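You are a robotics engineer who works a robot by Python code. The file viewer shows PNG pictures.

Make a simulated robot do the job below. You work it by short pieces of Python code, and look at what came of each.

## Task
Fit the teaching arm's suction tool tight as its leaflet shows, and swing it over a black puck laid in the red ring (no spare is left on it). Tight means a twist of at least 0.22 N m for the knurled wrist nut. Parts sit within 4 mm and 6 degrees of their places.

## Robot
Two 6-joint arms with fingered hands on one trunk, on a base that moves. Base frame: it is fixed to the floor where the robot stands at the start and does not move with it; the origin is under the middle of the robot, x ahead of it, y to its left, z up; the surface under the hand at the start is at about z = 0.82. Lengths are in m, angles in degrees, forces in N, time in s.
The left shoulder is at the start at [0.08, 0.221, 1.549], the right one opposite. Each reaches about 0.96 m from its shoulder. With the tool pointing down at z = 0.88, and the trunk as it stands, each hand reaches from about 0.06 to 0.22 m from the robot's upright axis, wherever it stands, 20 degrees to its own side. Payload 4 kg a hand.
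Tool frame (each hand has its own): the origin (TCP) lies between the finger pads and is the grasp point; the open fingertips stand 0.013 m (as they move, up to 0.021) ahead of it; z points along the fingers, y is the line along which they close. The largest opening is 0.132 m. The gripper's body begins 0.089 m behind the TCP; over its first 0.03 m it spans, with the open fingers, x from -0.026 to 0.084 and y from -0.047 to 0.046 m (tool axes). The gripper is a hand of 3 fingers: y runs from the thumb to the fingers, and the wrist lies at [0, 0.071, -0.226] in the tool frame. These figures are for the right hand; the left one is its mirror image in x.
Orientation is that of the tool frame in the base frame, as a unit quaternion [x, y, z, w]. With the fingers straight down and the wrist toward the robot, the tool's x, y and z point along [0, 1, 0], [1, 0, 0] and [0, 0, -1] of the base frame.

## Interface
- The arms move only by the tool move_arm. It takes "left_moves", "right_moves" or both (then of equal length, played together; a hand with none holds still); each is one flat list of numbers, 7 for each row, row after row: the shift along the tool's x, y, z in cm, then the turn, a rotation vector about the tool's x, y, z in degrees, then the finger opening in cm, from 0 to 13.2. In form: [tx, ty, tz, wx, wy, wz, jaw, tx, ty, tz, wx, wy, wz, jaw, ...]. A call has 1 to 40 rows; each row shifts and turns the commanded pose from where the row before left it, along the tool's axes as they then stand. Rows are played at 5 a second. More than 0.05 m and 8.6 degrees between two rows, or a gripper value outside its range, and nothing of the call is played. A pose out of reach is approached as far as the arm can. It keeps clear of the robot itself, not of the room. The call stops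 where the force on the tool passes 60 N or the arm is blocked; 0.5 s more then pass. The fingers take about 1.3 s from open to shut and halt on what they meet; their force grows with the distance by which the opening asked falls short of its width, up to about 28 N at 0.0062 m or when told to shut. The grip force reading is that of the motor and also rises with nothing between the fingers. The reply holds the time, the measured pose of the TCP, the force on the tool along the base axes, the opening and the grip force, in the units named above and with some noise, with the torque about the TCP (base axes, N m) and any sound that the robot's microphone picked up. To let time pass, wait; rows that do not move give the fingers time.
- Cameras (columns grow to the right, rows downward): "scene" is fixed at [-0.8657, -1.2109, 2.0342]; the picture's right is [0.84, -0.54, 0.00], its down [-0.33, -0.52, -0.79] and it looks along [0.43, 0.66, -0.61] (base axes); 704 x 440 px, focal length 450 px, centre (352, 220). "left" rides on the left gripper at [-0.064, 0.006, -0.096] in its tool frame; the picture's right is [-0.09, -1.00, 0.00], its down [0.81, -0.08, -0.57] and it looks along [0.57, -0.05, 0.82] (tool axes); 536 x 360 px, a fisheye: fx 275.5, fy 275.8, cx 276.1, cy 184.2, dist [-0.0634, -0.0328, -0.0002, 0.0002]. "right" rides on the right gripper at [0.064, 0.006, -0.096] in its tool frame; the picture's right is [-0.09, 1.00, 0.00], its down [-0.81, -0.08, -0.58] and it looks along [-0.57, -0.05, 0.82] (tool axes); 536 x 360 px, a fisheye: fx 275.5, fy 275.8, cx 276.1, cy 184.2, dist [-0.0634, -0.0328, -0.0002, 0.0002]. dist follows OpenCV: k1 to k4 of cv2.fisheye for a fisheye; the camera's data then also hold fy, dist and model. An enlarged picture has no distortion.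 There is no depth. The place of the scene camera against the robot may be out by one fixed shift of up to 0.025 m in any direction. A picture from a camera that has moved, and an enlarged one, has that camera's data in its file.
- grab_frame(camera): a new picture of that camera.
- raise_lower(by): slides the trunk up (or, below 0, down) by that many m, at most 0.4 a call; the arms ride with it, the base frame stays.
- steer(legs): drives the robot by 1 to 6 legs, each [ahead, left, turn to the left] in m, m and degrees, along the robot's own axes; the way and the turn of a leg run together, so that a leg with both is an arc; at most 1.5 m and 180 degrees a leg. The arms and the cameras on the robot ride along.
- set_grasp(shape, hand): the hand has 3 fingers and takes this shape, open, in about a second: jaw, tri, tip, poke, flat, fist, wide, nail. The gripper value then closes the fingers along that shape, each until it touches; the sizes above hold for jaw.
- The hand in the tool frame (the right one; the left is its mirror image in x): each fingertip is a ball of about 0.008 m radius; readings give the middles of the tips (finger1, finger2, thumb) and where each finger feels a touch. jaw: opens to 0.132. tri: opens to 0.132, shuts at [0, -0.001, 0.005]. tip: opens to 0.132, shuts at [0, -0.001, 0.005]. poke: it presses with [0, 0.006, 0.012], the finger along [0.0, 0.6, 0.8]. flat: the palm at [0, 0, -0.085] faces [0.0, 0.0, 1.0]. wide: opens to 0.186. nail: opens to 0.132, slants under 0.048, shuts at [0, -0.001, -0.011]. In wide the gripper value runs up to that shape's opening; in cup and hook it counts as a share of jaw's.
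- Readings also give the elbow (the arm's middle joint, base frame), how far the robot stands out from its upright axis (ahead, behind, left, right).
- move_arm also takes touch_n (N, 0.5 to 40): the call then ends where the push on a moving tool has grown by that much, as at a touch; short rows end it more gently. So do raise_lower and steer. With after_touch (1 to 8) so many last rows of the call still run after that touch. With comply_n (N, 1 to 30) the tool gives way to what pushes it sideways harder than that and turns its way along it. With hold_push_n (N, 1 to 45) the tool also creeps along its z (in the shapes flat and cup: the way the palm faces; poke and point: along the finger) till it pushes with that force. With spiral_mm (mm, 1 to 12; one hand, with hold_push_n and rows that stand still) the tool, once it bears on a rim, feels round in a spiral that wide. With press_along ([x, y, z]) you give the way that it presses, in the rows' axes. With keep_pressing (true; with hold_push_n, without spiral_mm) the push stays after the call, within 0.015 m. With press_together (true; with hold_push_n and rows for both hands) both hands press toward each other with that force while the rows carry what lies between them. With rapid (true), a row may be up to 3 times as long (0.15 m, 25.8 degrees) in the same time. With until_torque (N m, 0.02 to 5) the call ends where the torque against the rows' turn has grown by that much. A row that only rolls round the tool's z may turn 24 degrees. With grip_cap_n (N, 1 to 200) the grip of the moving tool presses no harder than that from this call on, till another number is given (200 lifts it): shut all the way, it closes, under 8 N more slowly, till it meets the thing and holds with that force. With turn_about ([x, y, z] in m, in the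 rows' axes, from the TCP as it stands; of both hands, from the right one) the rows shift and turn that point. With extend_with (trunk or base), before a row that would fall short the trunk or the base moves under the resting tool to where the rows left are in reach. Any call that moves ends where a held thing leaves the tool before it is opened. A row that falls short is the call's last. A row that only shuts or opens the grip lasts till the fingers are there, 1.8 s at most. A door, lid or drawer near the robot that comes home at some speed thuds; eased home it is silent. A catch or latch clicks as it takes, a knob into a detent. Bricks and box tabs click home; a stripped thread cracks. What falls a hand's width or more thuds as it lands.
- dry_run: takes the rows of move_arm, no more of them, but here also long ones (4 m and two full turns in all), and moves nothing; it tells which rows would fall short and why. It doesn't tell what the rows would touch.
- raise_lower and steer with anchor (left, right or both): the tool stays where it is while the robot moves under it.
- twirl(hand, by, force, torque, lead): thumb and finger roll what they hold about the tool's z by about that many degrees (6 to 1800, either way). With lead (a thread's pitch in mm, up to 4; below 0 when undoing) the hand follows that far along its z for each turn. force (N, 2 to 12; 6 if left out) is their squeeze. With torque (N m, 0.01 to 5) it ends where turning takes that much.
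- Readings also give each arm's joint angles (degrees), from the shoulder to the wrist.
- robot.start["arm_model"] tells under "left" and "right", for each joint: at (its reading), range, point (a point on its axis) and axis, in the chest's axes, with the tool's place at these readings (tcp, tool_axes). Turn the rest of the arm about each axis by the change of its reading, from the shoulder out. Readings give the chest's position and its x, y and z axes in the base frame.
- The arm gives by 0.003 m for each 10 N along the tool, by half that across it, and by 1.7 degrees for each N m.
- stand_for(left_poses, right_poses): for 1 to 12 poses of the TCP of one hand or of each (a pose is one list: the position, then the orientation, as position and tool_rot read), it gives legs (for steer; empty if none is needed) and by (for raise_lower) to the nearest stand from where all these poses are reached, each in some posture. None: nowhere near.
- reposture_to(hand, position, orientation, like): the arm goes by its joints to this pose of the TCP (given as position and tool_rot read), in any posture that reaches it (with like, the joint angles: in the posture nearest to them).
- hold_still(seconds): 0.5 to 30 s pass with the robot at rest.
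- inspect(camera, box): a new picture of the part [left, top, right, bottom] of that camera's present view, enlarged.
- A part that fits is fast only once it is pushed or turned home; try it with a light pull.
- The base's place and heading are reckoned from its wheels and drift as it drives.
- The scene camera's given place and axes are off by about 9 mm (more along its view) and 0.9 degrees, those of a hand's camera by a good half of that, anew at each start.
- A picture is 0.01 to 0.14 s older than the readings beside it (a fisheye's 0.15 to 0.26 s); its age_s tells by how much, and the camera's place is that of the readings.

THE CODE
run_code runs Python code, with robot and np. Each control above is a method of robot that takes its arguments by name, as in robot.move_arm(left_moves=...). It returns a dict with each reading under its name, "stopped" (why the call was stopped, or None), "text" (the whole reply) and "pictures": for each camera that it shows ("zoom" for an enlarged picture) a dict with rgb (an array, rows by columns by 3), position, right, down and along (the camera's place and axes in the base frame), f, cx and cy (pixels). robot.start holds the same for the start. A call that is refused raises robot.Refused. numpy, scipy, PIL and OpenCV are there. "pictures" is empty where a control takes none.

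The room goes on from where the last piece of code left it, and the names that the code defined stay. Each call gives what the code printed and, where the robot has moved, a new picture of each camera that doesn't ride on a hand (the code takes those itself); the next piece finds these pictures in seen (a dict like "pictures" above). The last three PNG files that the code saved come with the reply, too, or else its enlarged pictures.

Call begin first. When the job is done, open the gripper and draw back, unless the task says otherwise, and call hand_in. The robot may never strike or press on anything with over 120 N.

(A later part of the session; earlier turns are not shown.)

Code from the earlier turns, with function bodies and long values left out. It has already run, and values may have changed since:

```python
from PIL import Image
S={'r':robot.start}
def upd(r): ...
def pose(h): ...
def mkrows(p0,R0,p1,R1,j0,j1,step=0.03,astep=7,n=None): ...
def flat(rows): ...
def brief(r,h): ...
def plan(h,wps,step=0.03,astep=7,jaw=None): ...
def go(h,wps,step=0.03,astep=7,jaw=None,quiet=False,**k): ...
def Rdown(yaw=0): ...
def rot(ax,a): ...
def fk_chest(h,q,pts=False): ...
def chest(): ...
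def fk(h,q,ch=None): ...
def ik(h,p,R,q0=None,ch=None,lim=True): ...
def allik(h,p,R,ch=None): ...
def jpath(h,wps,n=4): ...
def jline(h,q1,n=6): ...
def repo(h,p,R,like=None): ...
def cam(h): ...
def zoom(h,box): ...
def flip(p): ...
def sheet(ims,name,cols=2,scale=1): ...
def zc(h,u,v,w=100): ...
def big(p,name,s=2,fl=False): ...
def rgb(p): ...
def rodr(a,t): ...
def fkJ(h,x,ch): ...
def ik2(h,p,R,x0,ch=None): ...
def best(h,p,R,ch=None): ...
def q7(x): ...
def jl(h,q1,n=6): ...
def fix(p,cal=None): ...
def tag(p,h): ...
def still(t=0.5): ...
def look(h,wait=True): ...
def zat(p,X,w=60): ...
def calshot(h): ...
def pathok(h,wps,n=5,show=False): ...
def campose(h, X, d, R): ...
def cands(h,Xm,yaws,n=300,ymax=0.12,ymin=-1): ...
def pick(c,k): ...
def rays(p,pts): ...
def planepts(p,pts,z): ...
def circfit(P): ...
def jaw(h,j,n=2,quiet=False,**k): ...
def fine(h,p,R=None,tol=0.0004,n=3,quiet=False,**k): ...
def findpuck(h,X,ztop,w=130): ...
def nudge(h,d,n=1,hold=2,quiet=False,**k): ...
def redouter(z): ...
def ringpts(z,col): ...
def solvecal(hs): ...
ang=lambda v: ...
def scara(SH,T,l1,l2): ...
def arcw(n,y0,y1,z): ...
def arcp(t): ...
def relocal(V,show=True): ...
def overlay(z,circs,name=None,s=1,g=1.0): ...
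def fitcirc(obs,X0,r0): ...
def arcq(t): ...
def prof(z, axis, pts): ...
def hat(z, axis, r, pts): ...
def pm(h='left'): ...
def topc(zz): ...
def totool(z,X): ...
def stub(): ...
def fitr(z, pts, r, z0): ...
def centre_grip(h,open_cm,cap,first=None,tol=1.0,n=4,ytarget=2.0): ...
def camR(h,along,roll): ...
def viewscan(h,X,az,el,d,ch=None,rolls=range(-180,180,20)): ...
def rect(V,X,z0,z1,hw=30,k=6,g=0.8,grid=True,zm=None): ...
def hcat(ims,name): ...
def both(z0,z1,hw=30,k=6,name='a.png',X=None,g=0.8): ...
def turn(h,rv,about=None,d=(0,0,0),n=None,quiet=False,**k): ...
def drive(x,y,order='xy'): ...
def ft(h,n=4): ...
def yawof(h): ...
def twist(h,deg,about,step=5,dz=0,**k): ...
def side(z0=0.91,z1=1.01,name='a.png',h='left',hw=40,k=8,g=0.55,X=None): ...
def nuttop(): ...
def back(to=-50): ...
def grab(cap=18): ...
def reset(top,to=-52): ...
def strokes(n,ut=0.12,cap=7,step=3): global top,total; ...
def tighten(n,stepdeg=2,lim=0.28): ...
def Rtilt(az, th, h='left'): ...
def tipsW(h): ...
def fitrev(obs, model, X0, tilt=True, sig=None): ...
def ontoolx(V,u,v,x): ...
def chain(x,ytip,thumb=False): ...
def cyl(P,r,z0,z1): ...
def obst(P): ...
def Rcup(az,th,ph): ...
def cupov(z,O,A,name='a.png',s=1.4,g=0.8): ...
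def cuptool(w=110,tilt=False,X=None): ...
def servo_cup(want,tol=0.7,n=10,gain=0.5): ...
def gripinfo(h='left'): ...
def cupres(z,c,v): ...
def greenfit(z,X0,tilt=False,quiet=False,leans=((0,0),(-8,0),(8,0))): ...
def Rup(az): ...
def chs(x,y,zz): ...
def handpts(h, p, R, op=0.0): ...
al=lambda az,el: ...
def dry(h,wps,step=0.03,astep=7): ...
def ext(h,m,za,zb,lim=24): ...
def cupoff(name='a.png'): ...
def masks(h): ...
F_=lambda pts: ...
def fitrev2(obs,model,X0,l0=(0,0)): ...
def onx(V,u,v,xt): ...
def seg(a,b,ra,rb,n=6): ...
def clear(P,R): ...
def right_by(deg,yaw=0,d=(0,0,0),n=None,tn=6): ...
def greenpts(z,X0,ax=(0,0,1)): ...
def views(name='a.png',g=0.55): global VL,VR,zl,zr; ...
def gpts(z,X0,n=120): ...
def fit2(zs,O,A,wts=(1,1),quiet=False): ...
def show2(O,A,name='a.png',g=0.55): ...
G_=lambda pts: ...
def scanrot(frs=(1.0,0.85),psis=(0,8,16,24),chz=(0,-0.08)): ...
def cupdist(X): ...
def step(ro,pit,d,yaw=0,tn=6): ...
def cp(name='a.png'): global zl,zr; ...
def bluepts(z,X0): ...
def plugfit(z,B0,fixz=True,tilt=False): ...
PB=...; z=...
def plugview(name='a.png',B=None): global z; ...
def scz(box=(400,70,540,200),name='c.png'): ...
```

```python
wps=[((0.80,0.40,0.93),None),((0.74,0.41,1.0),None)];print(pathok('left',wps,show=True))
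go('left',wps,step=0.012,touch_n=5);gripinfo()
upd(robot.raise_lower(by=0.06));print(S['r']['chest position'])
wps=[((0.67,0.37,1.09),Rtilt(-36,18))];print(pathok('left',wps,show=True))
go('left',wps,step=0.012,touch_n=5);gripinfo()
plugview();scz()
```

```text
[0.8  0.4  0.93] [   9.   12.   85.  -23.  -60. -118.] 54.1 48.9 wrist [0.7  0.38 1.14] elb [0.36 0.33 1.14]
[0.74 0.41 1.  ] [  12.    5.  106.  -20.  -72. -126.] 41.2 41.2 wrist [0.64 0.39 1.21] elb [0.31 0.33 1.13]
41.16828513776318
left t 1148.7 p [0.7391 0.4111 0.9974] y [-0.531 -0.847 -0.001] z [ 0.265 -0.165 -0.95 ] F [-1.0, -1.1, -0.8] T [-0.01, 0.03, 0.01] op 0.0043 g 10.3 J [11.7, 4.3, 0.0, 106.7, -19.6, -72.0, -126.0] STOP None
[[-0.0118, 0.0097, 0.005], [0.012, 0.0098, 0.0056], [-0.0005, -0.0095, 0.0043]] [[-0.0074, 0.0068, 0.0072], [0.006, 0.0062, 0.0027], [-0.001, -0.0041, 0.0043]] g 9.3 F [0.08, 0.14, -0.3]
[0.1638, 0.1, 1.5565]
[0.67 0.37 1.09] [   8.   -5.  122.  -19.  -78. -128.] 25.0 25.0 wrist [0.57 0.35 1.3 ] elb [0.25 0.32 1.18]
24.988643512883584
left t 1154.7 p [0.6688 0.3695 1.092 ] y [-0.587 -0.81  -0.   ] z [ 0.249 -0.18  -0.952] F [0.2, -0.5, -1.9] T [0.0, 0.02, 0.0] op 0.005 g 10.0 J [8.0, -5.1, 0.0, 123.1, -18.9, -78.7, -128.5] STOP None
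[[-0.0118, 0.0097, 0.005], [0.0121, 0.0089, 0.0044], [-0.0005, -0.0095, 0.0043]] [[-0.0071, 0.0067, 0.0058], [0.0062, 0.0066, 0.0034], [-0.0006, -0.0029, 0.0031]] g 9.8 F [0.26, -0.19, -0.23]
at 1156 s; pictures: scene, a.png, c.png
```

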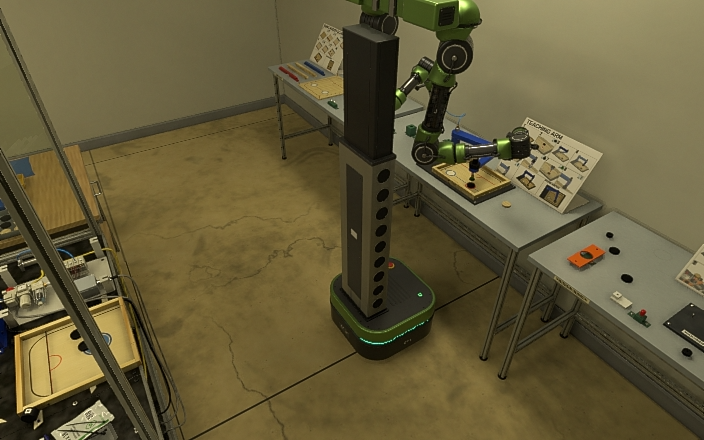

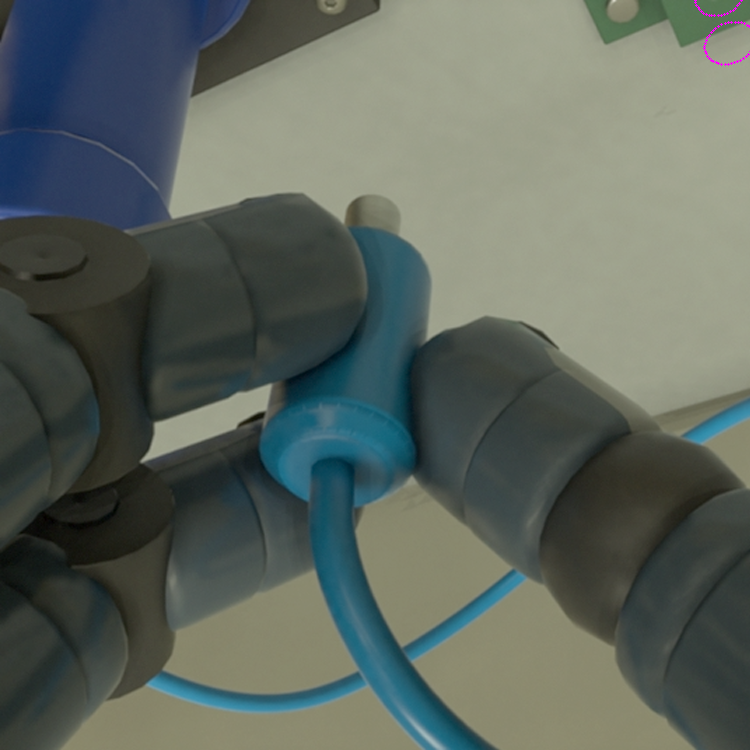

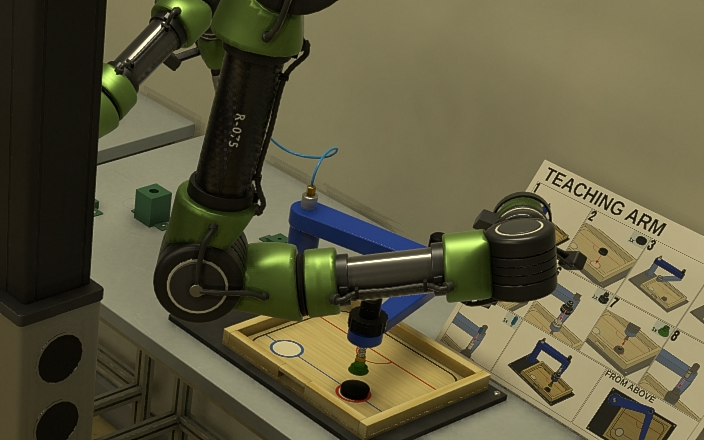

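```python
drive(0.06,-0.075,'xy');gripinfo()
scz();big(look('left'),'a.png',fl=True);big(look('right'),'b.png',fl=True)
```

```text
[0.0629, -0.0758, -2.3] None [0.4753, -0.3591, 1.1207] [0.5726, 0.1941, 1.0921]
[[-0.0118, 0.0097, 0.005], [0.0121, 0.0089, 0.0044], [-0.0005, -0.0095, 0.0043]] [[-0.0067, 0.0068, 0.0053], [0.0057, 0.0061, 0.0026], [-0.0013, -0.0027, 0.0039]] g 10.1 F [-0.27, -0.04, 0.3]
at 1160 s; pictures: scene, c.png, a.png, b.png
```

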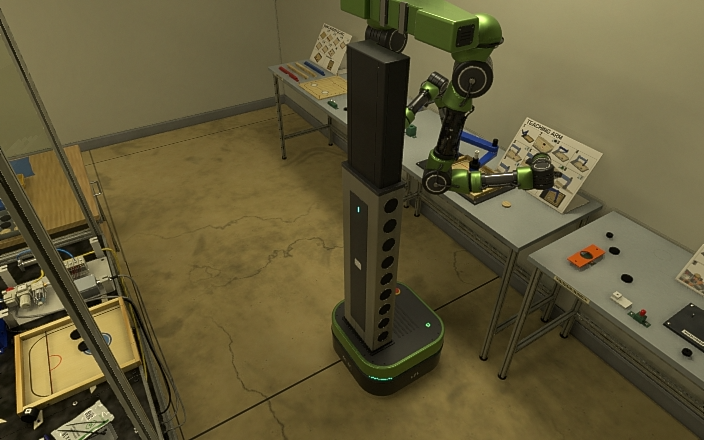

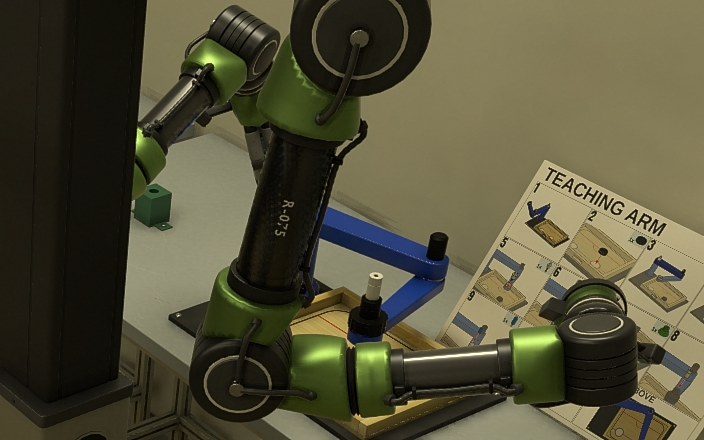

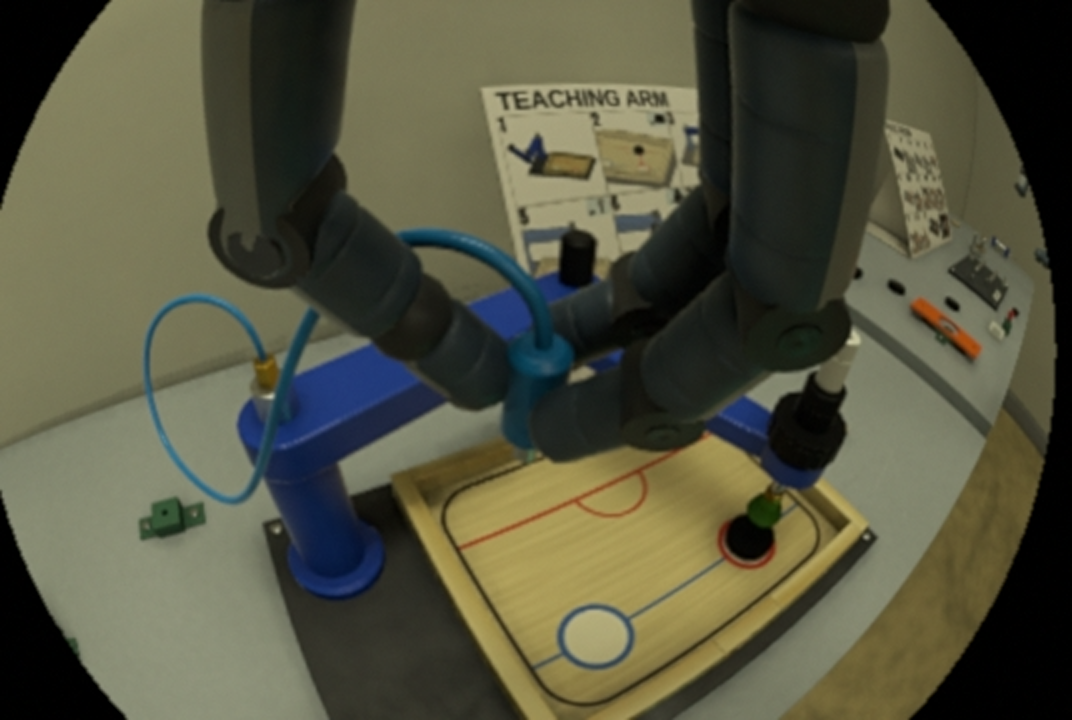

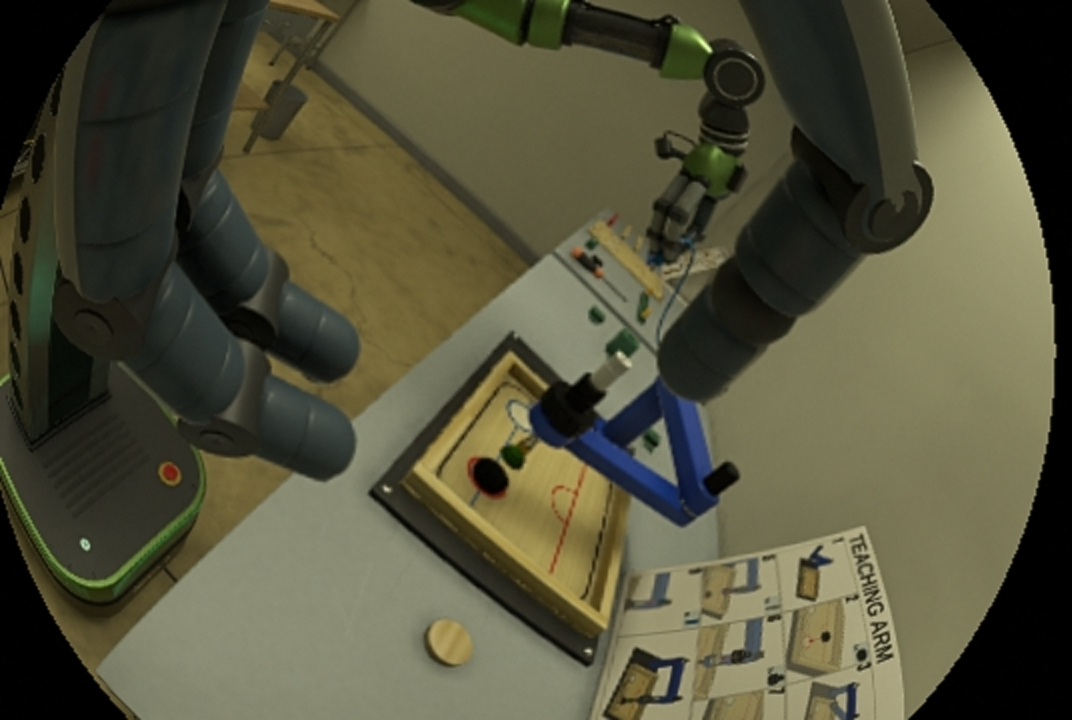

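```python
o=relocal(look('left'))
FT=np.r_[o['red'][:2]+[0,-0.001],1.023] if 'red' in o else np.array([0.578,-0.018,1.023]);print(FT)
RS=camR('right',al(72,12),110);PS=campose('right',FT+[0,0,.008],0.235,RS);print(PS)
wps=[((0.52,-0.25,1.10),camR('right',al(85,18),125)),(PS,RS)];print(pathok('right',wps,n=10,show=True));dry('right',wps)
go('right',wps)
wps=[((0.57,0.08,1.09),Rtilt(-38,18)),(FT+[0,0.003,0.052],None)];print(pathok('left',wps,show=True))
go('left',wps,step=0.012,touch_n=4);gripinfo()
WR=FT.copy();both(1.0,1.09,hw=30,k=8);big(look('left'),'b.png',fl=True)
```

```text
red [577.8081 -21.0872] 25.04 0.08
blue [583.4019 119.7128] 21.04 0.12
[ 0.5778 -0.0221  1.023 ]
[ 0.5438 -0.134   1.0555]
[ 0.52 -0.25  1.1 ] [ 24. -19. 112.  94. -67. 103.] 35.3 28.5 wrist [ 0.36 -0.41  1.17] elb [ 0.06 -0.26  1.19]
[ 0.544 -0.134  1.055] [ -9. -21.  96. 141. -42.  45.] 23.4 23.4 wrist [ 0.35 -0.27  1.07] elb [ 0.03 -0.31  1.19]
23.37337239237337
10 every row is in reach
right fingertips at the last pose, as now bent (base frame): [[0.54, -0.147, 1.017], [0.526, -0.127, 1.018], [0.559, -0.126, 1.091]]
right t 1163.6 p [ 0.5413 -0.1312  1.0535] y [-0.34  -0.153 -0.928] z [ 0.746  0.556 -0.366] F [0.3, 0.1, -0.6] T [0.01, 0.02, 0.01] op 0.0618 g 0.0 J [-9.9, -21.9, 0.0, 97.2, 141.8, -42.0, 43.7] STOP None
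[0.57 0.08 1.09] [ -11.   -4.  121.  -29.  -85. -114.] 25.8 24.6 wrist [0.47 0.07 1.3 ] elb [0.16 0.14 1.18]
[ 0.578 -0.019  1.075] [ -26.    2.  112.  -36.  -89. -101.] 25.9 24.6 wrist [ 0.48 -0.03  1.29] elb [0.19 0.12 1.18]
24.58978223105987
left t 1172.9 p [ 0.5771 -0.0203  1.0758] y [-0.62  -0.785 -0.001] z [ 0.245 -0.192 -0.95 ] F [-0.6, -0.7, -0.2] T [-0.02, 0.03, -0.04] op 0.0051 g 7.0 J [-26.1, 0.8, 0.0, 113.8, -36.3, -89.3, -101.3] STOP None
[[-0.0114, 0.0105, 0.0049], [0.0121, 0.0087, 0.0041], [0.0002, -0.0104, 0.0032]] [[-0.0067, 0.0068, 0.0061], [0.0061, 0.0065, 0.0028], [-0.0016, -0.0026, 0.004]] g 7.0 F [-0.1, 0.2, -0.17]
s right [ 0.95 -0.31  0.  ] s left [-0.59 -0.81  0.  ] P [ 0.5767 -0.0203  1.0761]
at 1174 s; pictures: scene, a.png, b.png
```

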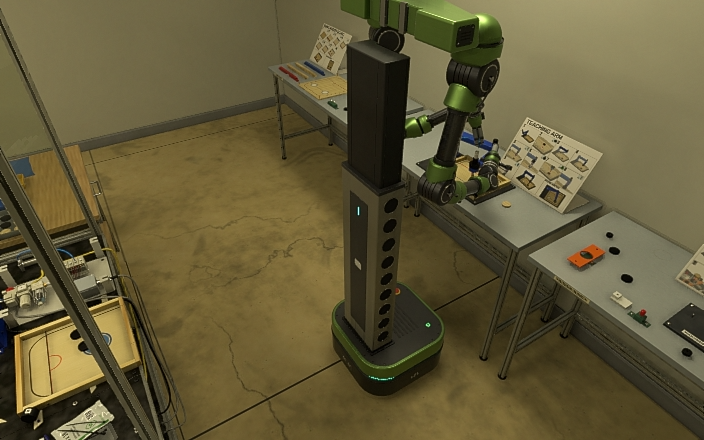

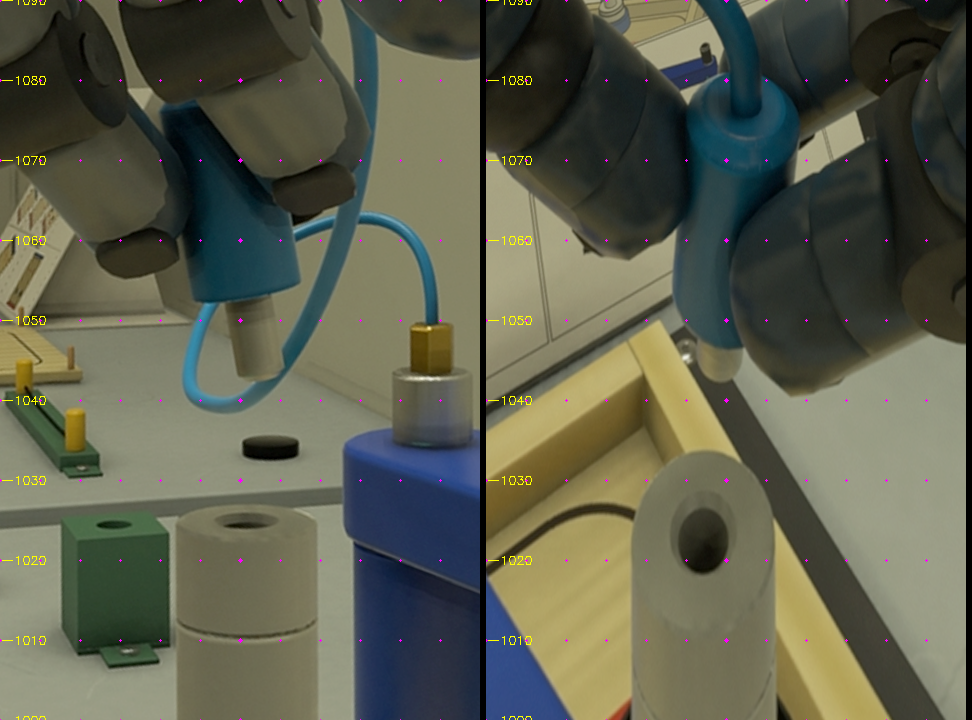

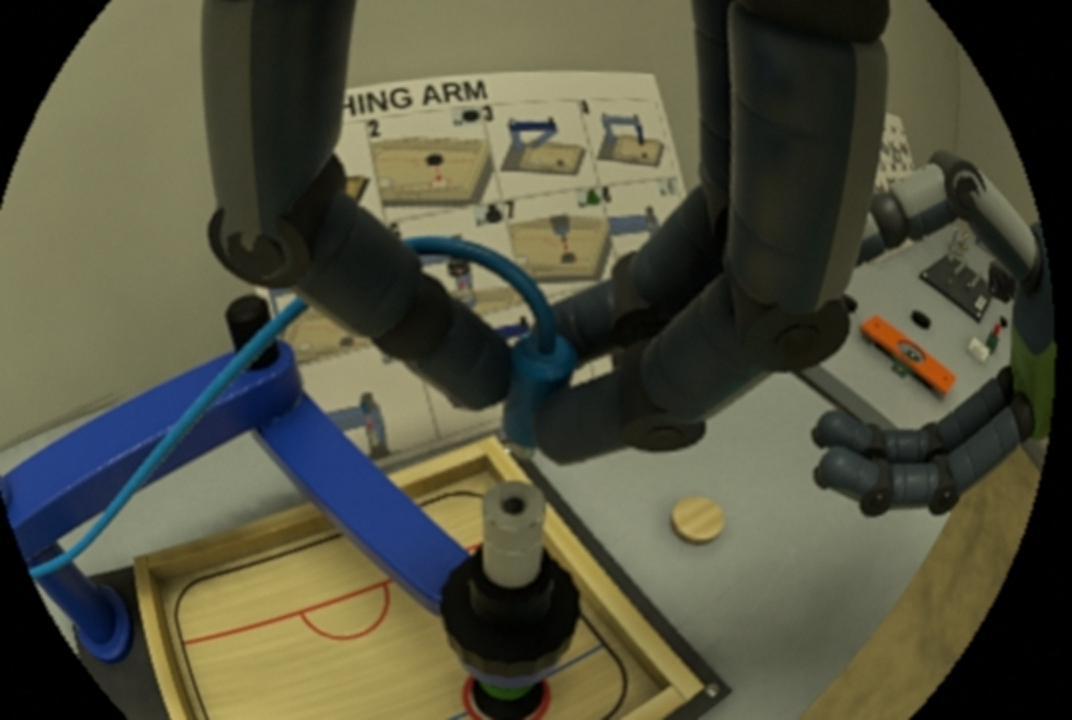

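```python
TIP=np.array([0.5801,-0.0228,1.043]);WR=np.array([0.5795,-0.0198,1.023])
turn('left',(1.7,10,0),about=TIP,d=(-0.6,3.0,-12),n=8,touch_n=3);gripinfo()
both(1.01,1.08,hw=22,k=11,g=0.65)
```

```text
left turn -> [ 583.1  -18.2 1061.7] F [-0.52, -0.02, -0.54] 
[[-0.0114, 0.0105, 0.0049], [0.0121, 0.0087, 0.0041], [0.0002, -0.0104, 0.0032]] [[-0.0066, 0.0072, 0.0064], [0.0057, 0.0052, 0.0037], [-0.0013, -0.003, 0.004]] g 6.5 F [0.15, -0.26, -0.2]
s right [ 0.95 -0.32  0.  ] s left [-0.66 -0.75  0.  ] P [ 0.5831 -0.0181  1.0617]
at 1178 s; pictures: scene, a.png
```

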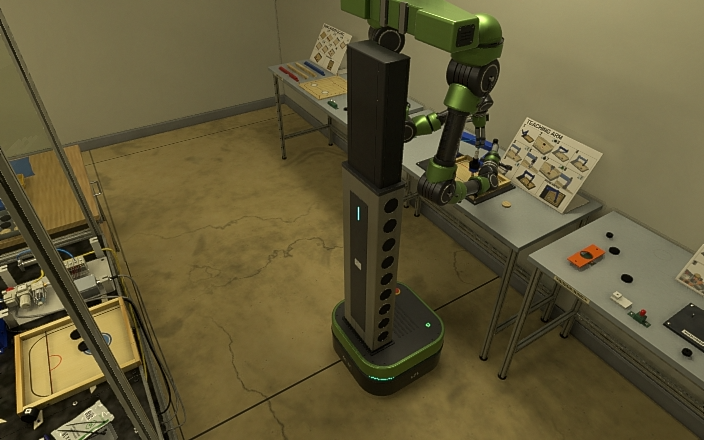

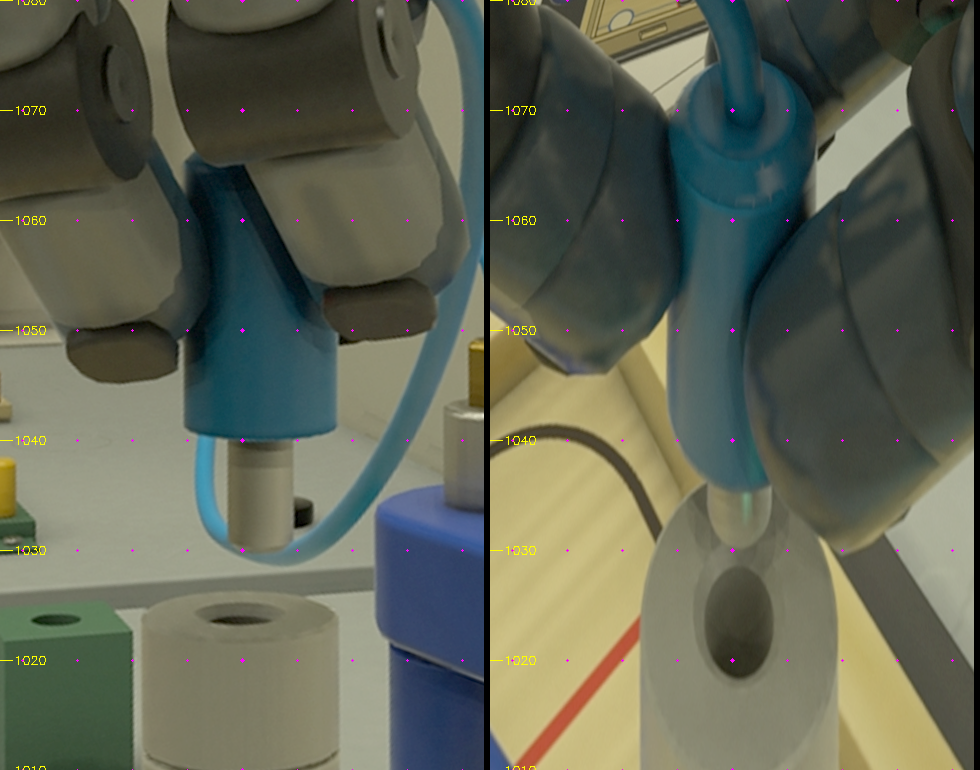

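```python
nudge('left',(-1.5,1.3,-4),n=3,touch_n=3)
both(1.01,1.08,hw=22,k=11,g=0.65)
```

```text
left nudge (-1.5, 1.3, -4) -> [ 579.9  -15.8 1058.8] F [0.23, -0.29, -0.47] T [0.0, 0.01, -0.01] op 0.0051 
s right [ 0.95 -0.32  0.  ] s left [-0.67 -0.74  0.  ] P [ 0.58   -0.0158  1.0588]
at 1179 s; pictures: scene, a.png
```

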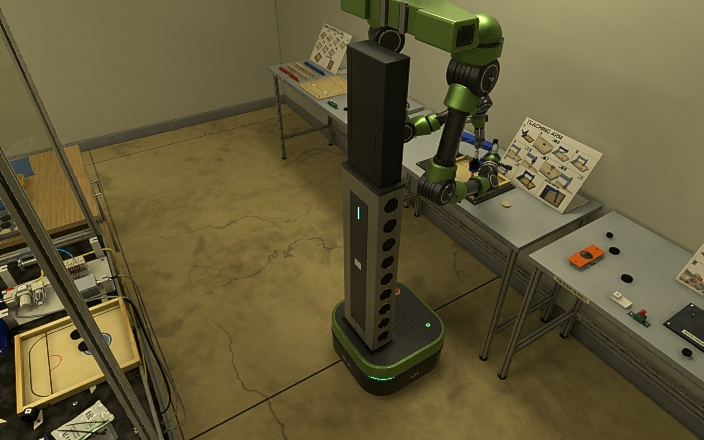

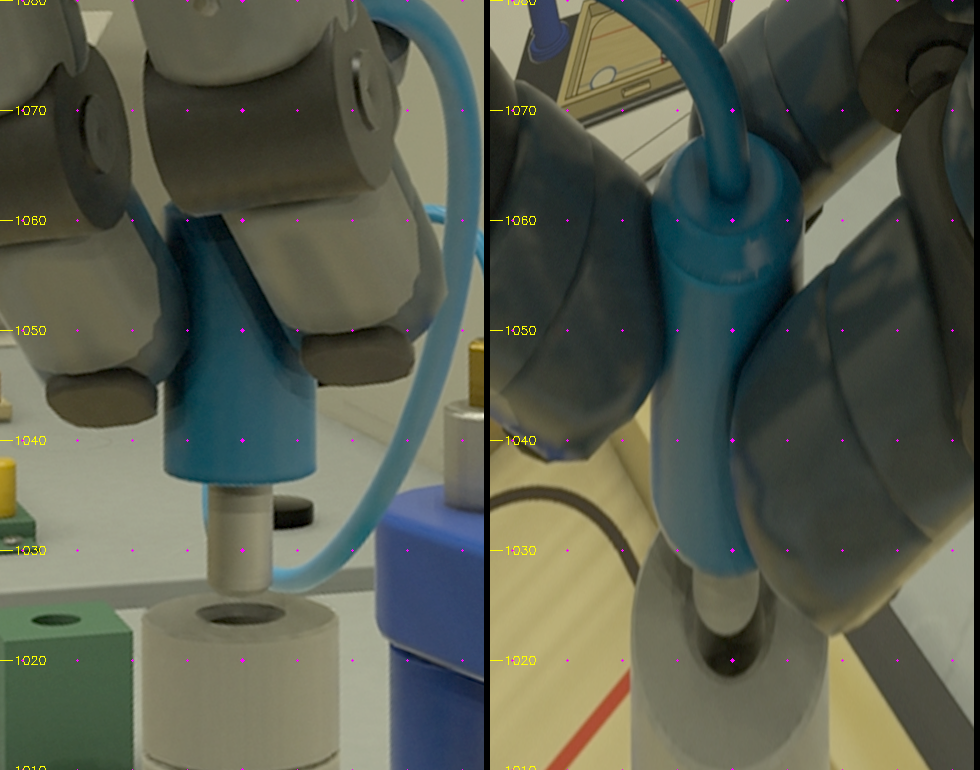

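```python
r=nudge('left',(-0.1,-0.3,-7),n=7,touch_n=3);gripinfo()
both(1.01,1.08,hw=22,k=11,g=0.65)
```

```text
left nudge (-0.1, -0.3, -7) -> [ 579.9  -17.8 1053.4] F [-0.09, 0.31, 3.05] T [-0.01, 0.02, 0.0] op 0.0041 stopped in row 9 (left hand): the force on the tool changed by as much as was asked; the commanded pose now lies on the row's line, as far along as the tool got
[[-0.012, 0.0109, 0.0045], [0.012, 0.0092, 0.0045], [-0.0001, -0.0094, 0.0043]] [[-0.0068, 0.0077, 0.0065], [0.0061, 0.0061, 0.0038], [-0.0005, -0.0027, 0.0038]] g 7.1 F [0.33, 0.01, -0.09]
s right [ 0.95 -0.32  0.  ] s left [-0.67 -0.75  0.  ] P [ 0.58   -0.0177  1.0535]
at 1183 s; pictures: scene, a.png
```

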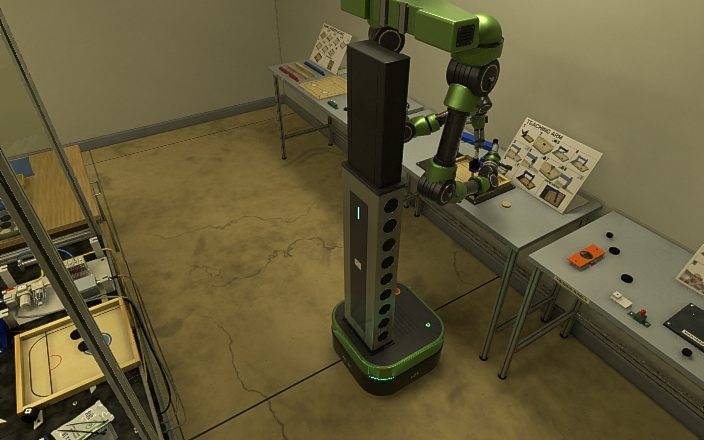

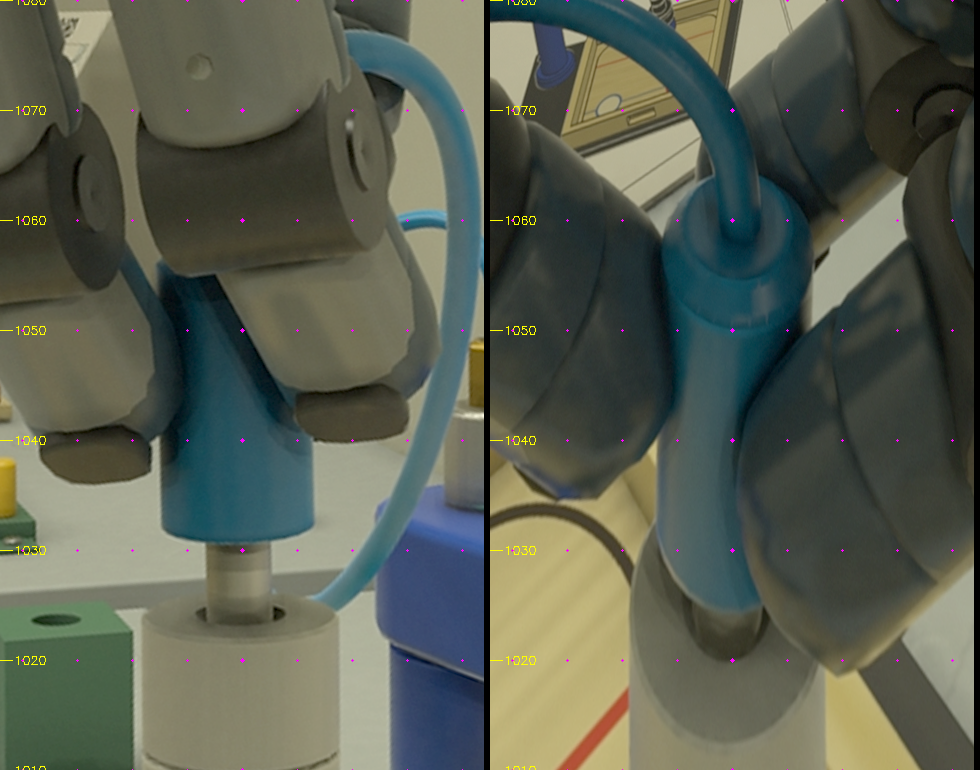

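```python
r=nudge('left',(0.3,0.2,-10),n=16,touch_n=7);gripinfo()
both(1.01,1.08,hw=22,k=11,g=0.65)
```

```text
left nudge (0.3, 0.2, -10) -> [ 580.9  -16.2 1049.4] F [-1.0, 0.6, 2.3] T [-0.01, 0.05, -0.01] op 0.0048 stopped in row 12 (left hand): the force on the tool changed by as much as was asked; the commanded pose now lies on the row's line, as far along as the tool got
[[-0.0114, 0.0121, 0.006], [0.0121, 0.0091, 0.0045], [-0.0009, -0.0075, 0.0024]] [[-0.0073, 0.0076, 0.0072], [0.0054, 0.0065, 0.003], [-0.0014, -0.0017, 0.0038]] g 9.9 F [-0.08, 0.51, 1.09]
s right [ 0.95 -0.32  0.  ] s left [-0.65 -0.76  0.  ] P [ 0.5804 -0.0166  1.0494]
at 1187 s; pictures: scene, a.png
```

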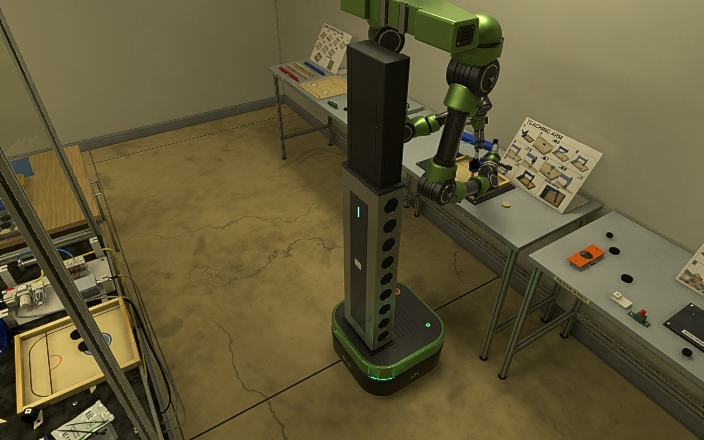

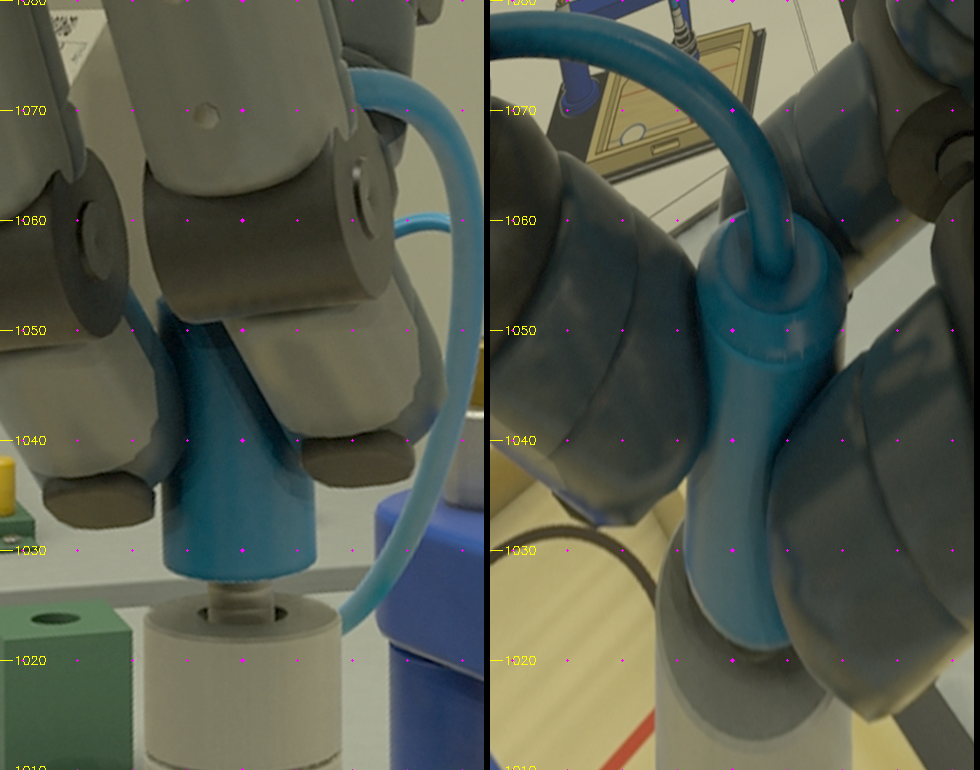

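```python
turn('left',(-2.0,1.4,0),about=np.r_[WR[:2],1.021],d=(0,0,0.3),n=3,touch_n=6);gripinfo()
both(1.01,1.08,hw=22,k=11,g=0.65,name='b.png')
r=nudge('left',(0,0,-7),n=12,touch_n=9);gripinfo()
both(1.01,1.08,hw=22,k=11,g=0.65)
```

```text
left turn -> [ 581.5  -16.5 1049.2] F [-0.67, -0.05, 0.31] 
[[-0.0118, 0.0121, 0.0046], [0.0121, 0.0089, 0.0037], [-0.0001, -0.0092, 0.0028]] [[-0.0072, 0.0075, 0.0059], [0.0065, 0.0066, 0.0032], [-0.0016, -0.0021, 0.0043]] g 6.7 F [-0.32, 0.16, -1.22]
s right [ 0.95 -0.32  0.  ] s left [-0.71 -0.71  0.  ] P [ 0.5816 -0.0164  1.0493]
left nudge (0, 0, -7) -> [ 581.8  -14.9 1049.1] F [-0.6, -0.1, 1.9] T [-0.02, -0.01, -0.04] op 0.0041 stopped in row 12 (left hand): the force on the tool changed by as much as was asked; the commanded pose now lies on the row's line, as far along as the tool got
[[-0.0122, 0.0121, 0.0057], [0.0117, 0.0085, 0.0054], [-0.0011, -0.0076, 0.0026]] [[-0.0068, 0.0078, 0.0058], [0.006, 0.0083, 0.0037], [-0.0016, -0.0017, 0.0046]] g 10.2 F [-0.24, 0.82, 1.58]
s right [ 0.95 -0.32  0.  ] s left [-0.69 -0.72  0.  ] P [ 0.5814 -0.0151  1.0491]
at 1193 s; pictures: scene, b.png, a.png
```

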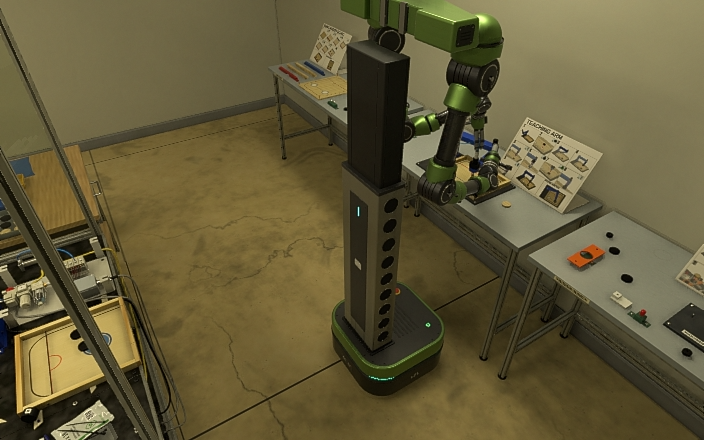

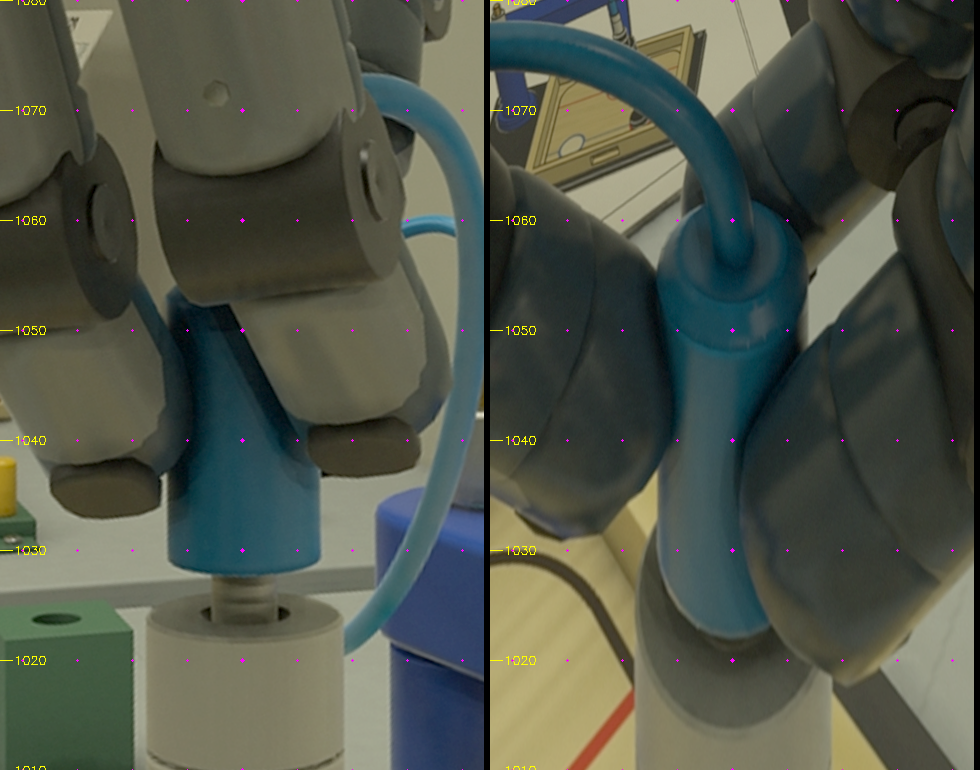

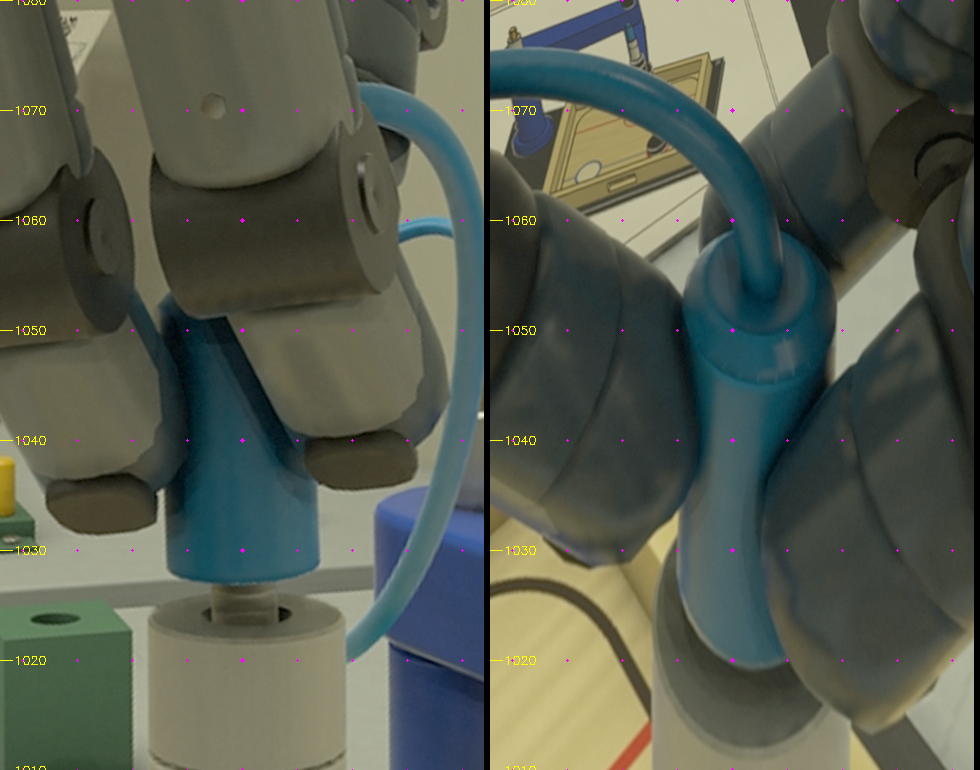

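```python
nudge('left',(0,0,-1.8),n=3);gripinfo()
both(1.01,1.08,hw=22,k=11,g=0.65)
VL=look('left');z=zat(VL,np.array([0.93,-0.16,0.87]),10) if False else None
```

```text
left nudge (0, 0, -1.8) -> [ 581.6  -14.9 1048.7] F [-0.51, -0.28, 5.31] T [-0.03, 0.05, 0.01] op 0.0041 
[[-0.0122, 0.0121, 0.0057], [0.0117, 0.0085, 0.0054], [-0.0011, -0.0076, 0.0026]] [[-0.0068, 0.008, 0.0065], [0.0063, 0.008, 0.0051], [-0.0015, -0.0012, 0.0049]] g 9.9 F [-0.89, -0.19, 5.96]
s right [ 0.95 -0.32  0.  ] s left [-0.7  -0.72  0.  ] P [ 0.5817 -0.0149  1.0487]
at 1195 s; pictures: scene, a.png
```

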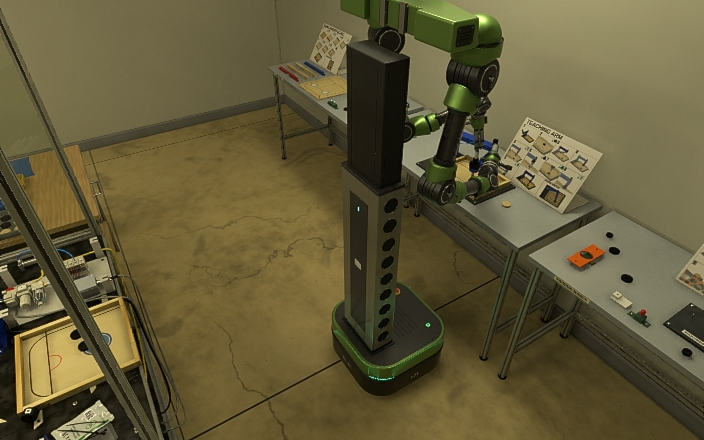

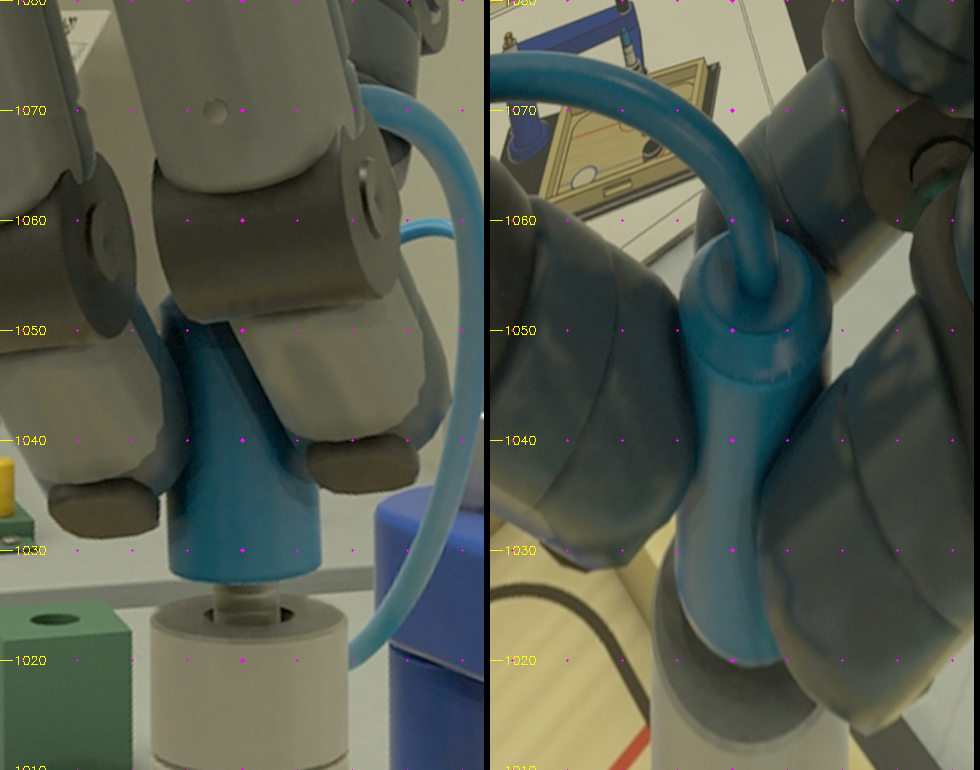

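```python
for i in range(3):
    P,R=pose('left')
    turn('left',(0,1.6,0),about=np.r_[WR[:2]+[0.001,0],1.036],d=(0,0,-0.4),n=3,touch_n=8);r=still();print(np.array(r['left_position'])*1000,r['left_mean force'],r['left_grip_force'])
    if r['left_position'][2]<1.0465: break
both(1.01,1.08,hw=22,k=11,g=0.65);gripinfo()
```

```text
left turn -> [ 582.3  -16.6 1048.8] F [-0.52, 0.4, 4.27] 
[ 582.2  -16.6 1048.9] [-0.15, 0.3, 3.18] 9.7
left turn -> [ 582.6  -16.3 1048.4] F [-0.25, -0.03, 5.75] 
[ 582.7  -16.3 1048.4] [-0.64, -0.02, 6.43] 10.2
left turn -> [ 582.7  -16.5 1048.3] F [0.1, 0.84, 5.25] 
[ 582.6  -16.5 1048.3] [0.94, 0.46, 5.88] 10.4
s right [ 0.95 -0.32  0.  ] s left [-0.75 -0.66  0.  ] P [ 0.5825 -0.0165  1.0483]
[[-0.0122, 0.0121, 0.0057], [0.0126, 0.0087, 0.0042], [-0.0011, -0.0076, 0.0026]] [[-0.007, 0.0079, 0.0053], [0.0061, 0.0075, 0.0041], [-0.0019, -0.0008, 0.0037]] g 10.1 F [1.28, 0.59, 5.45]
at 1202 s; pictures: scene, a.png
```

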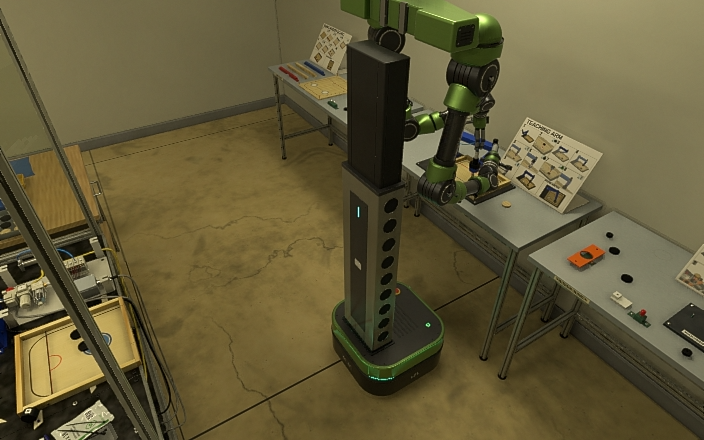

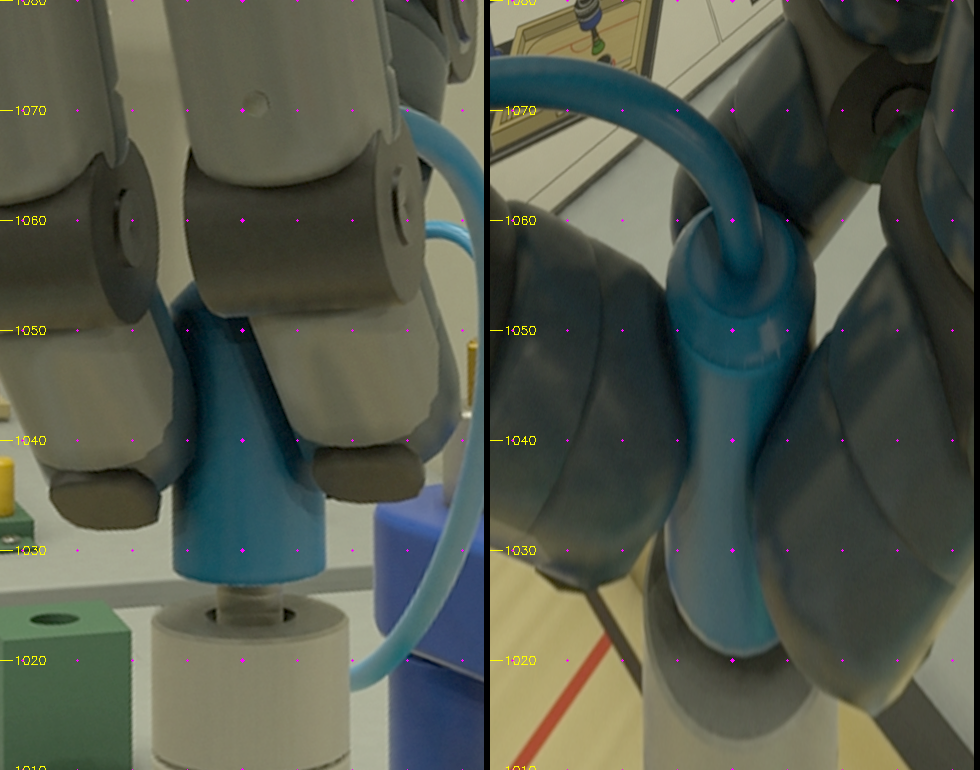

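```python
VL=look('left');VR=look('right',False);big(VL,'a.png',fl=True);big(VR,'b.png',fl=True)
scz((505,110,605,215))
```

```text
at 1202 s; pictures: scene, a.png, b.png, c.png
```

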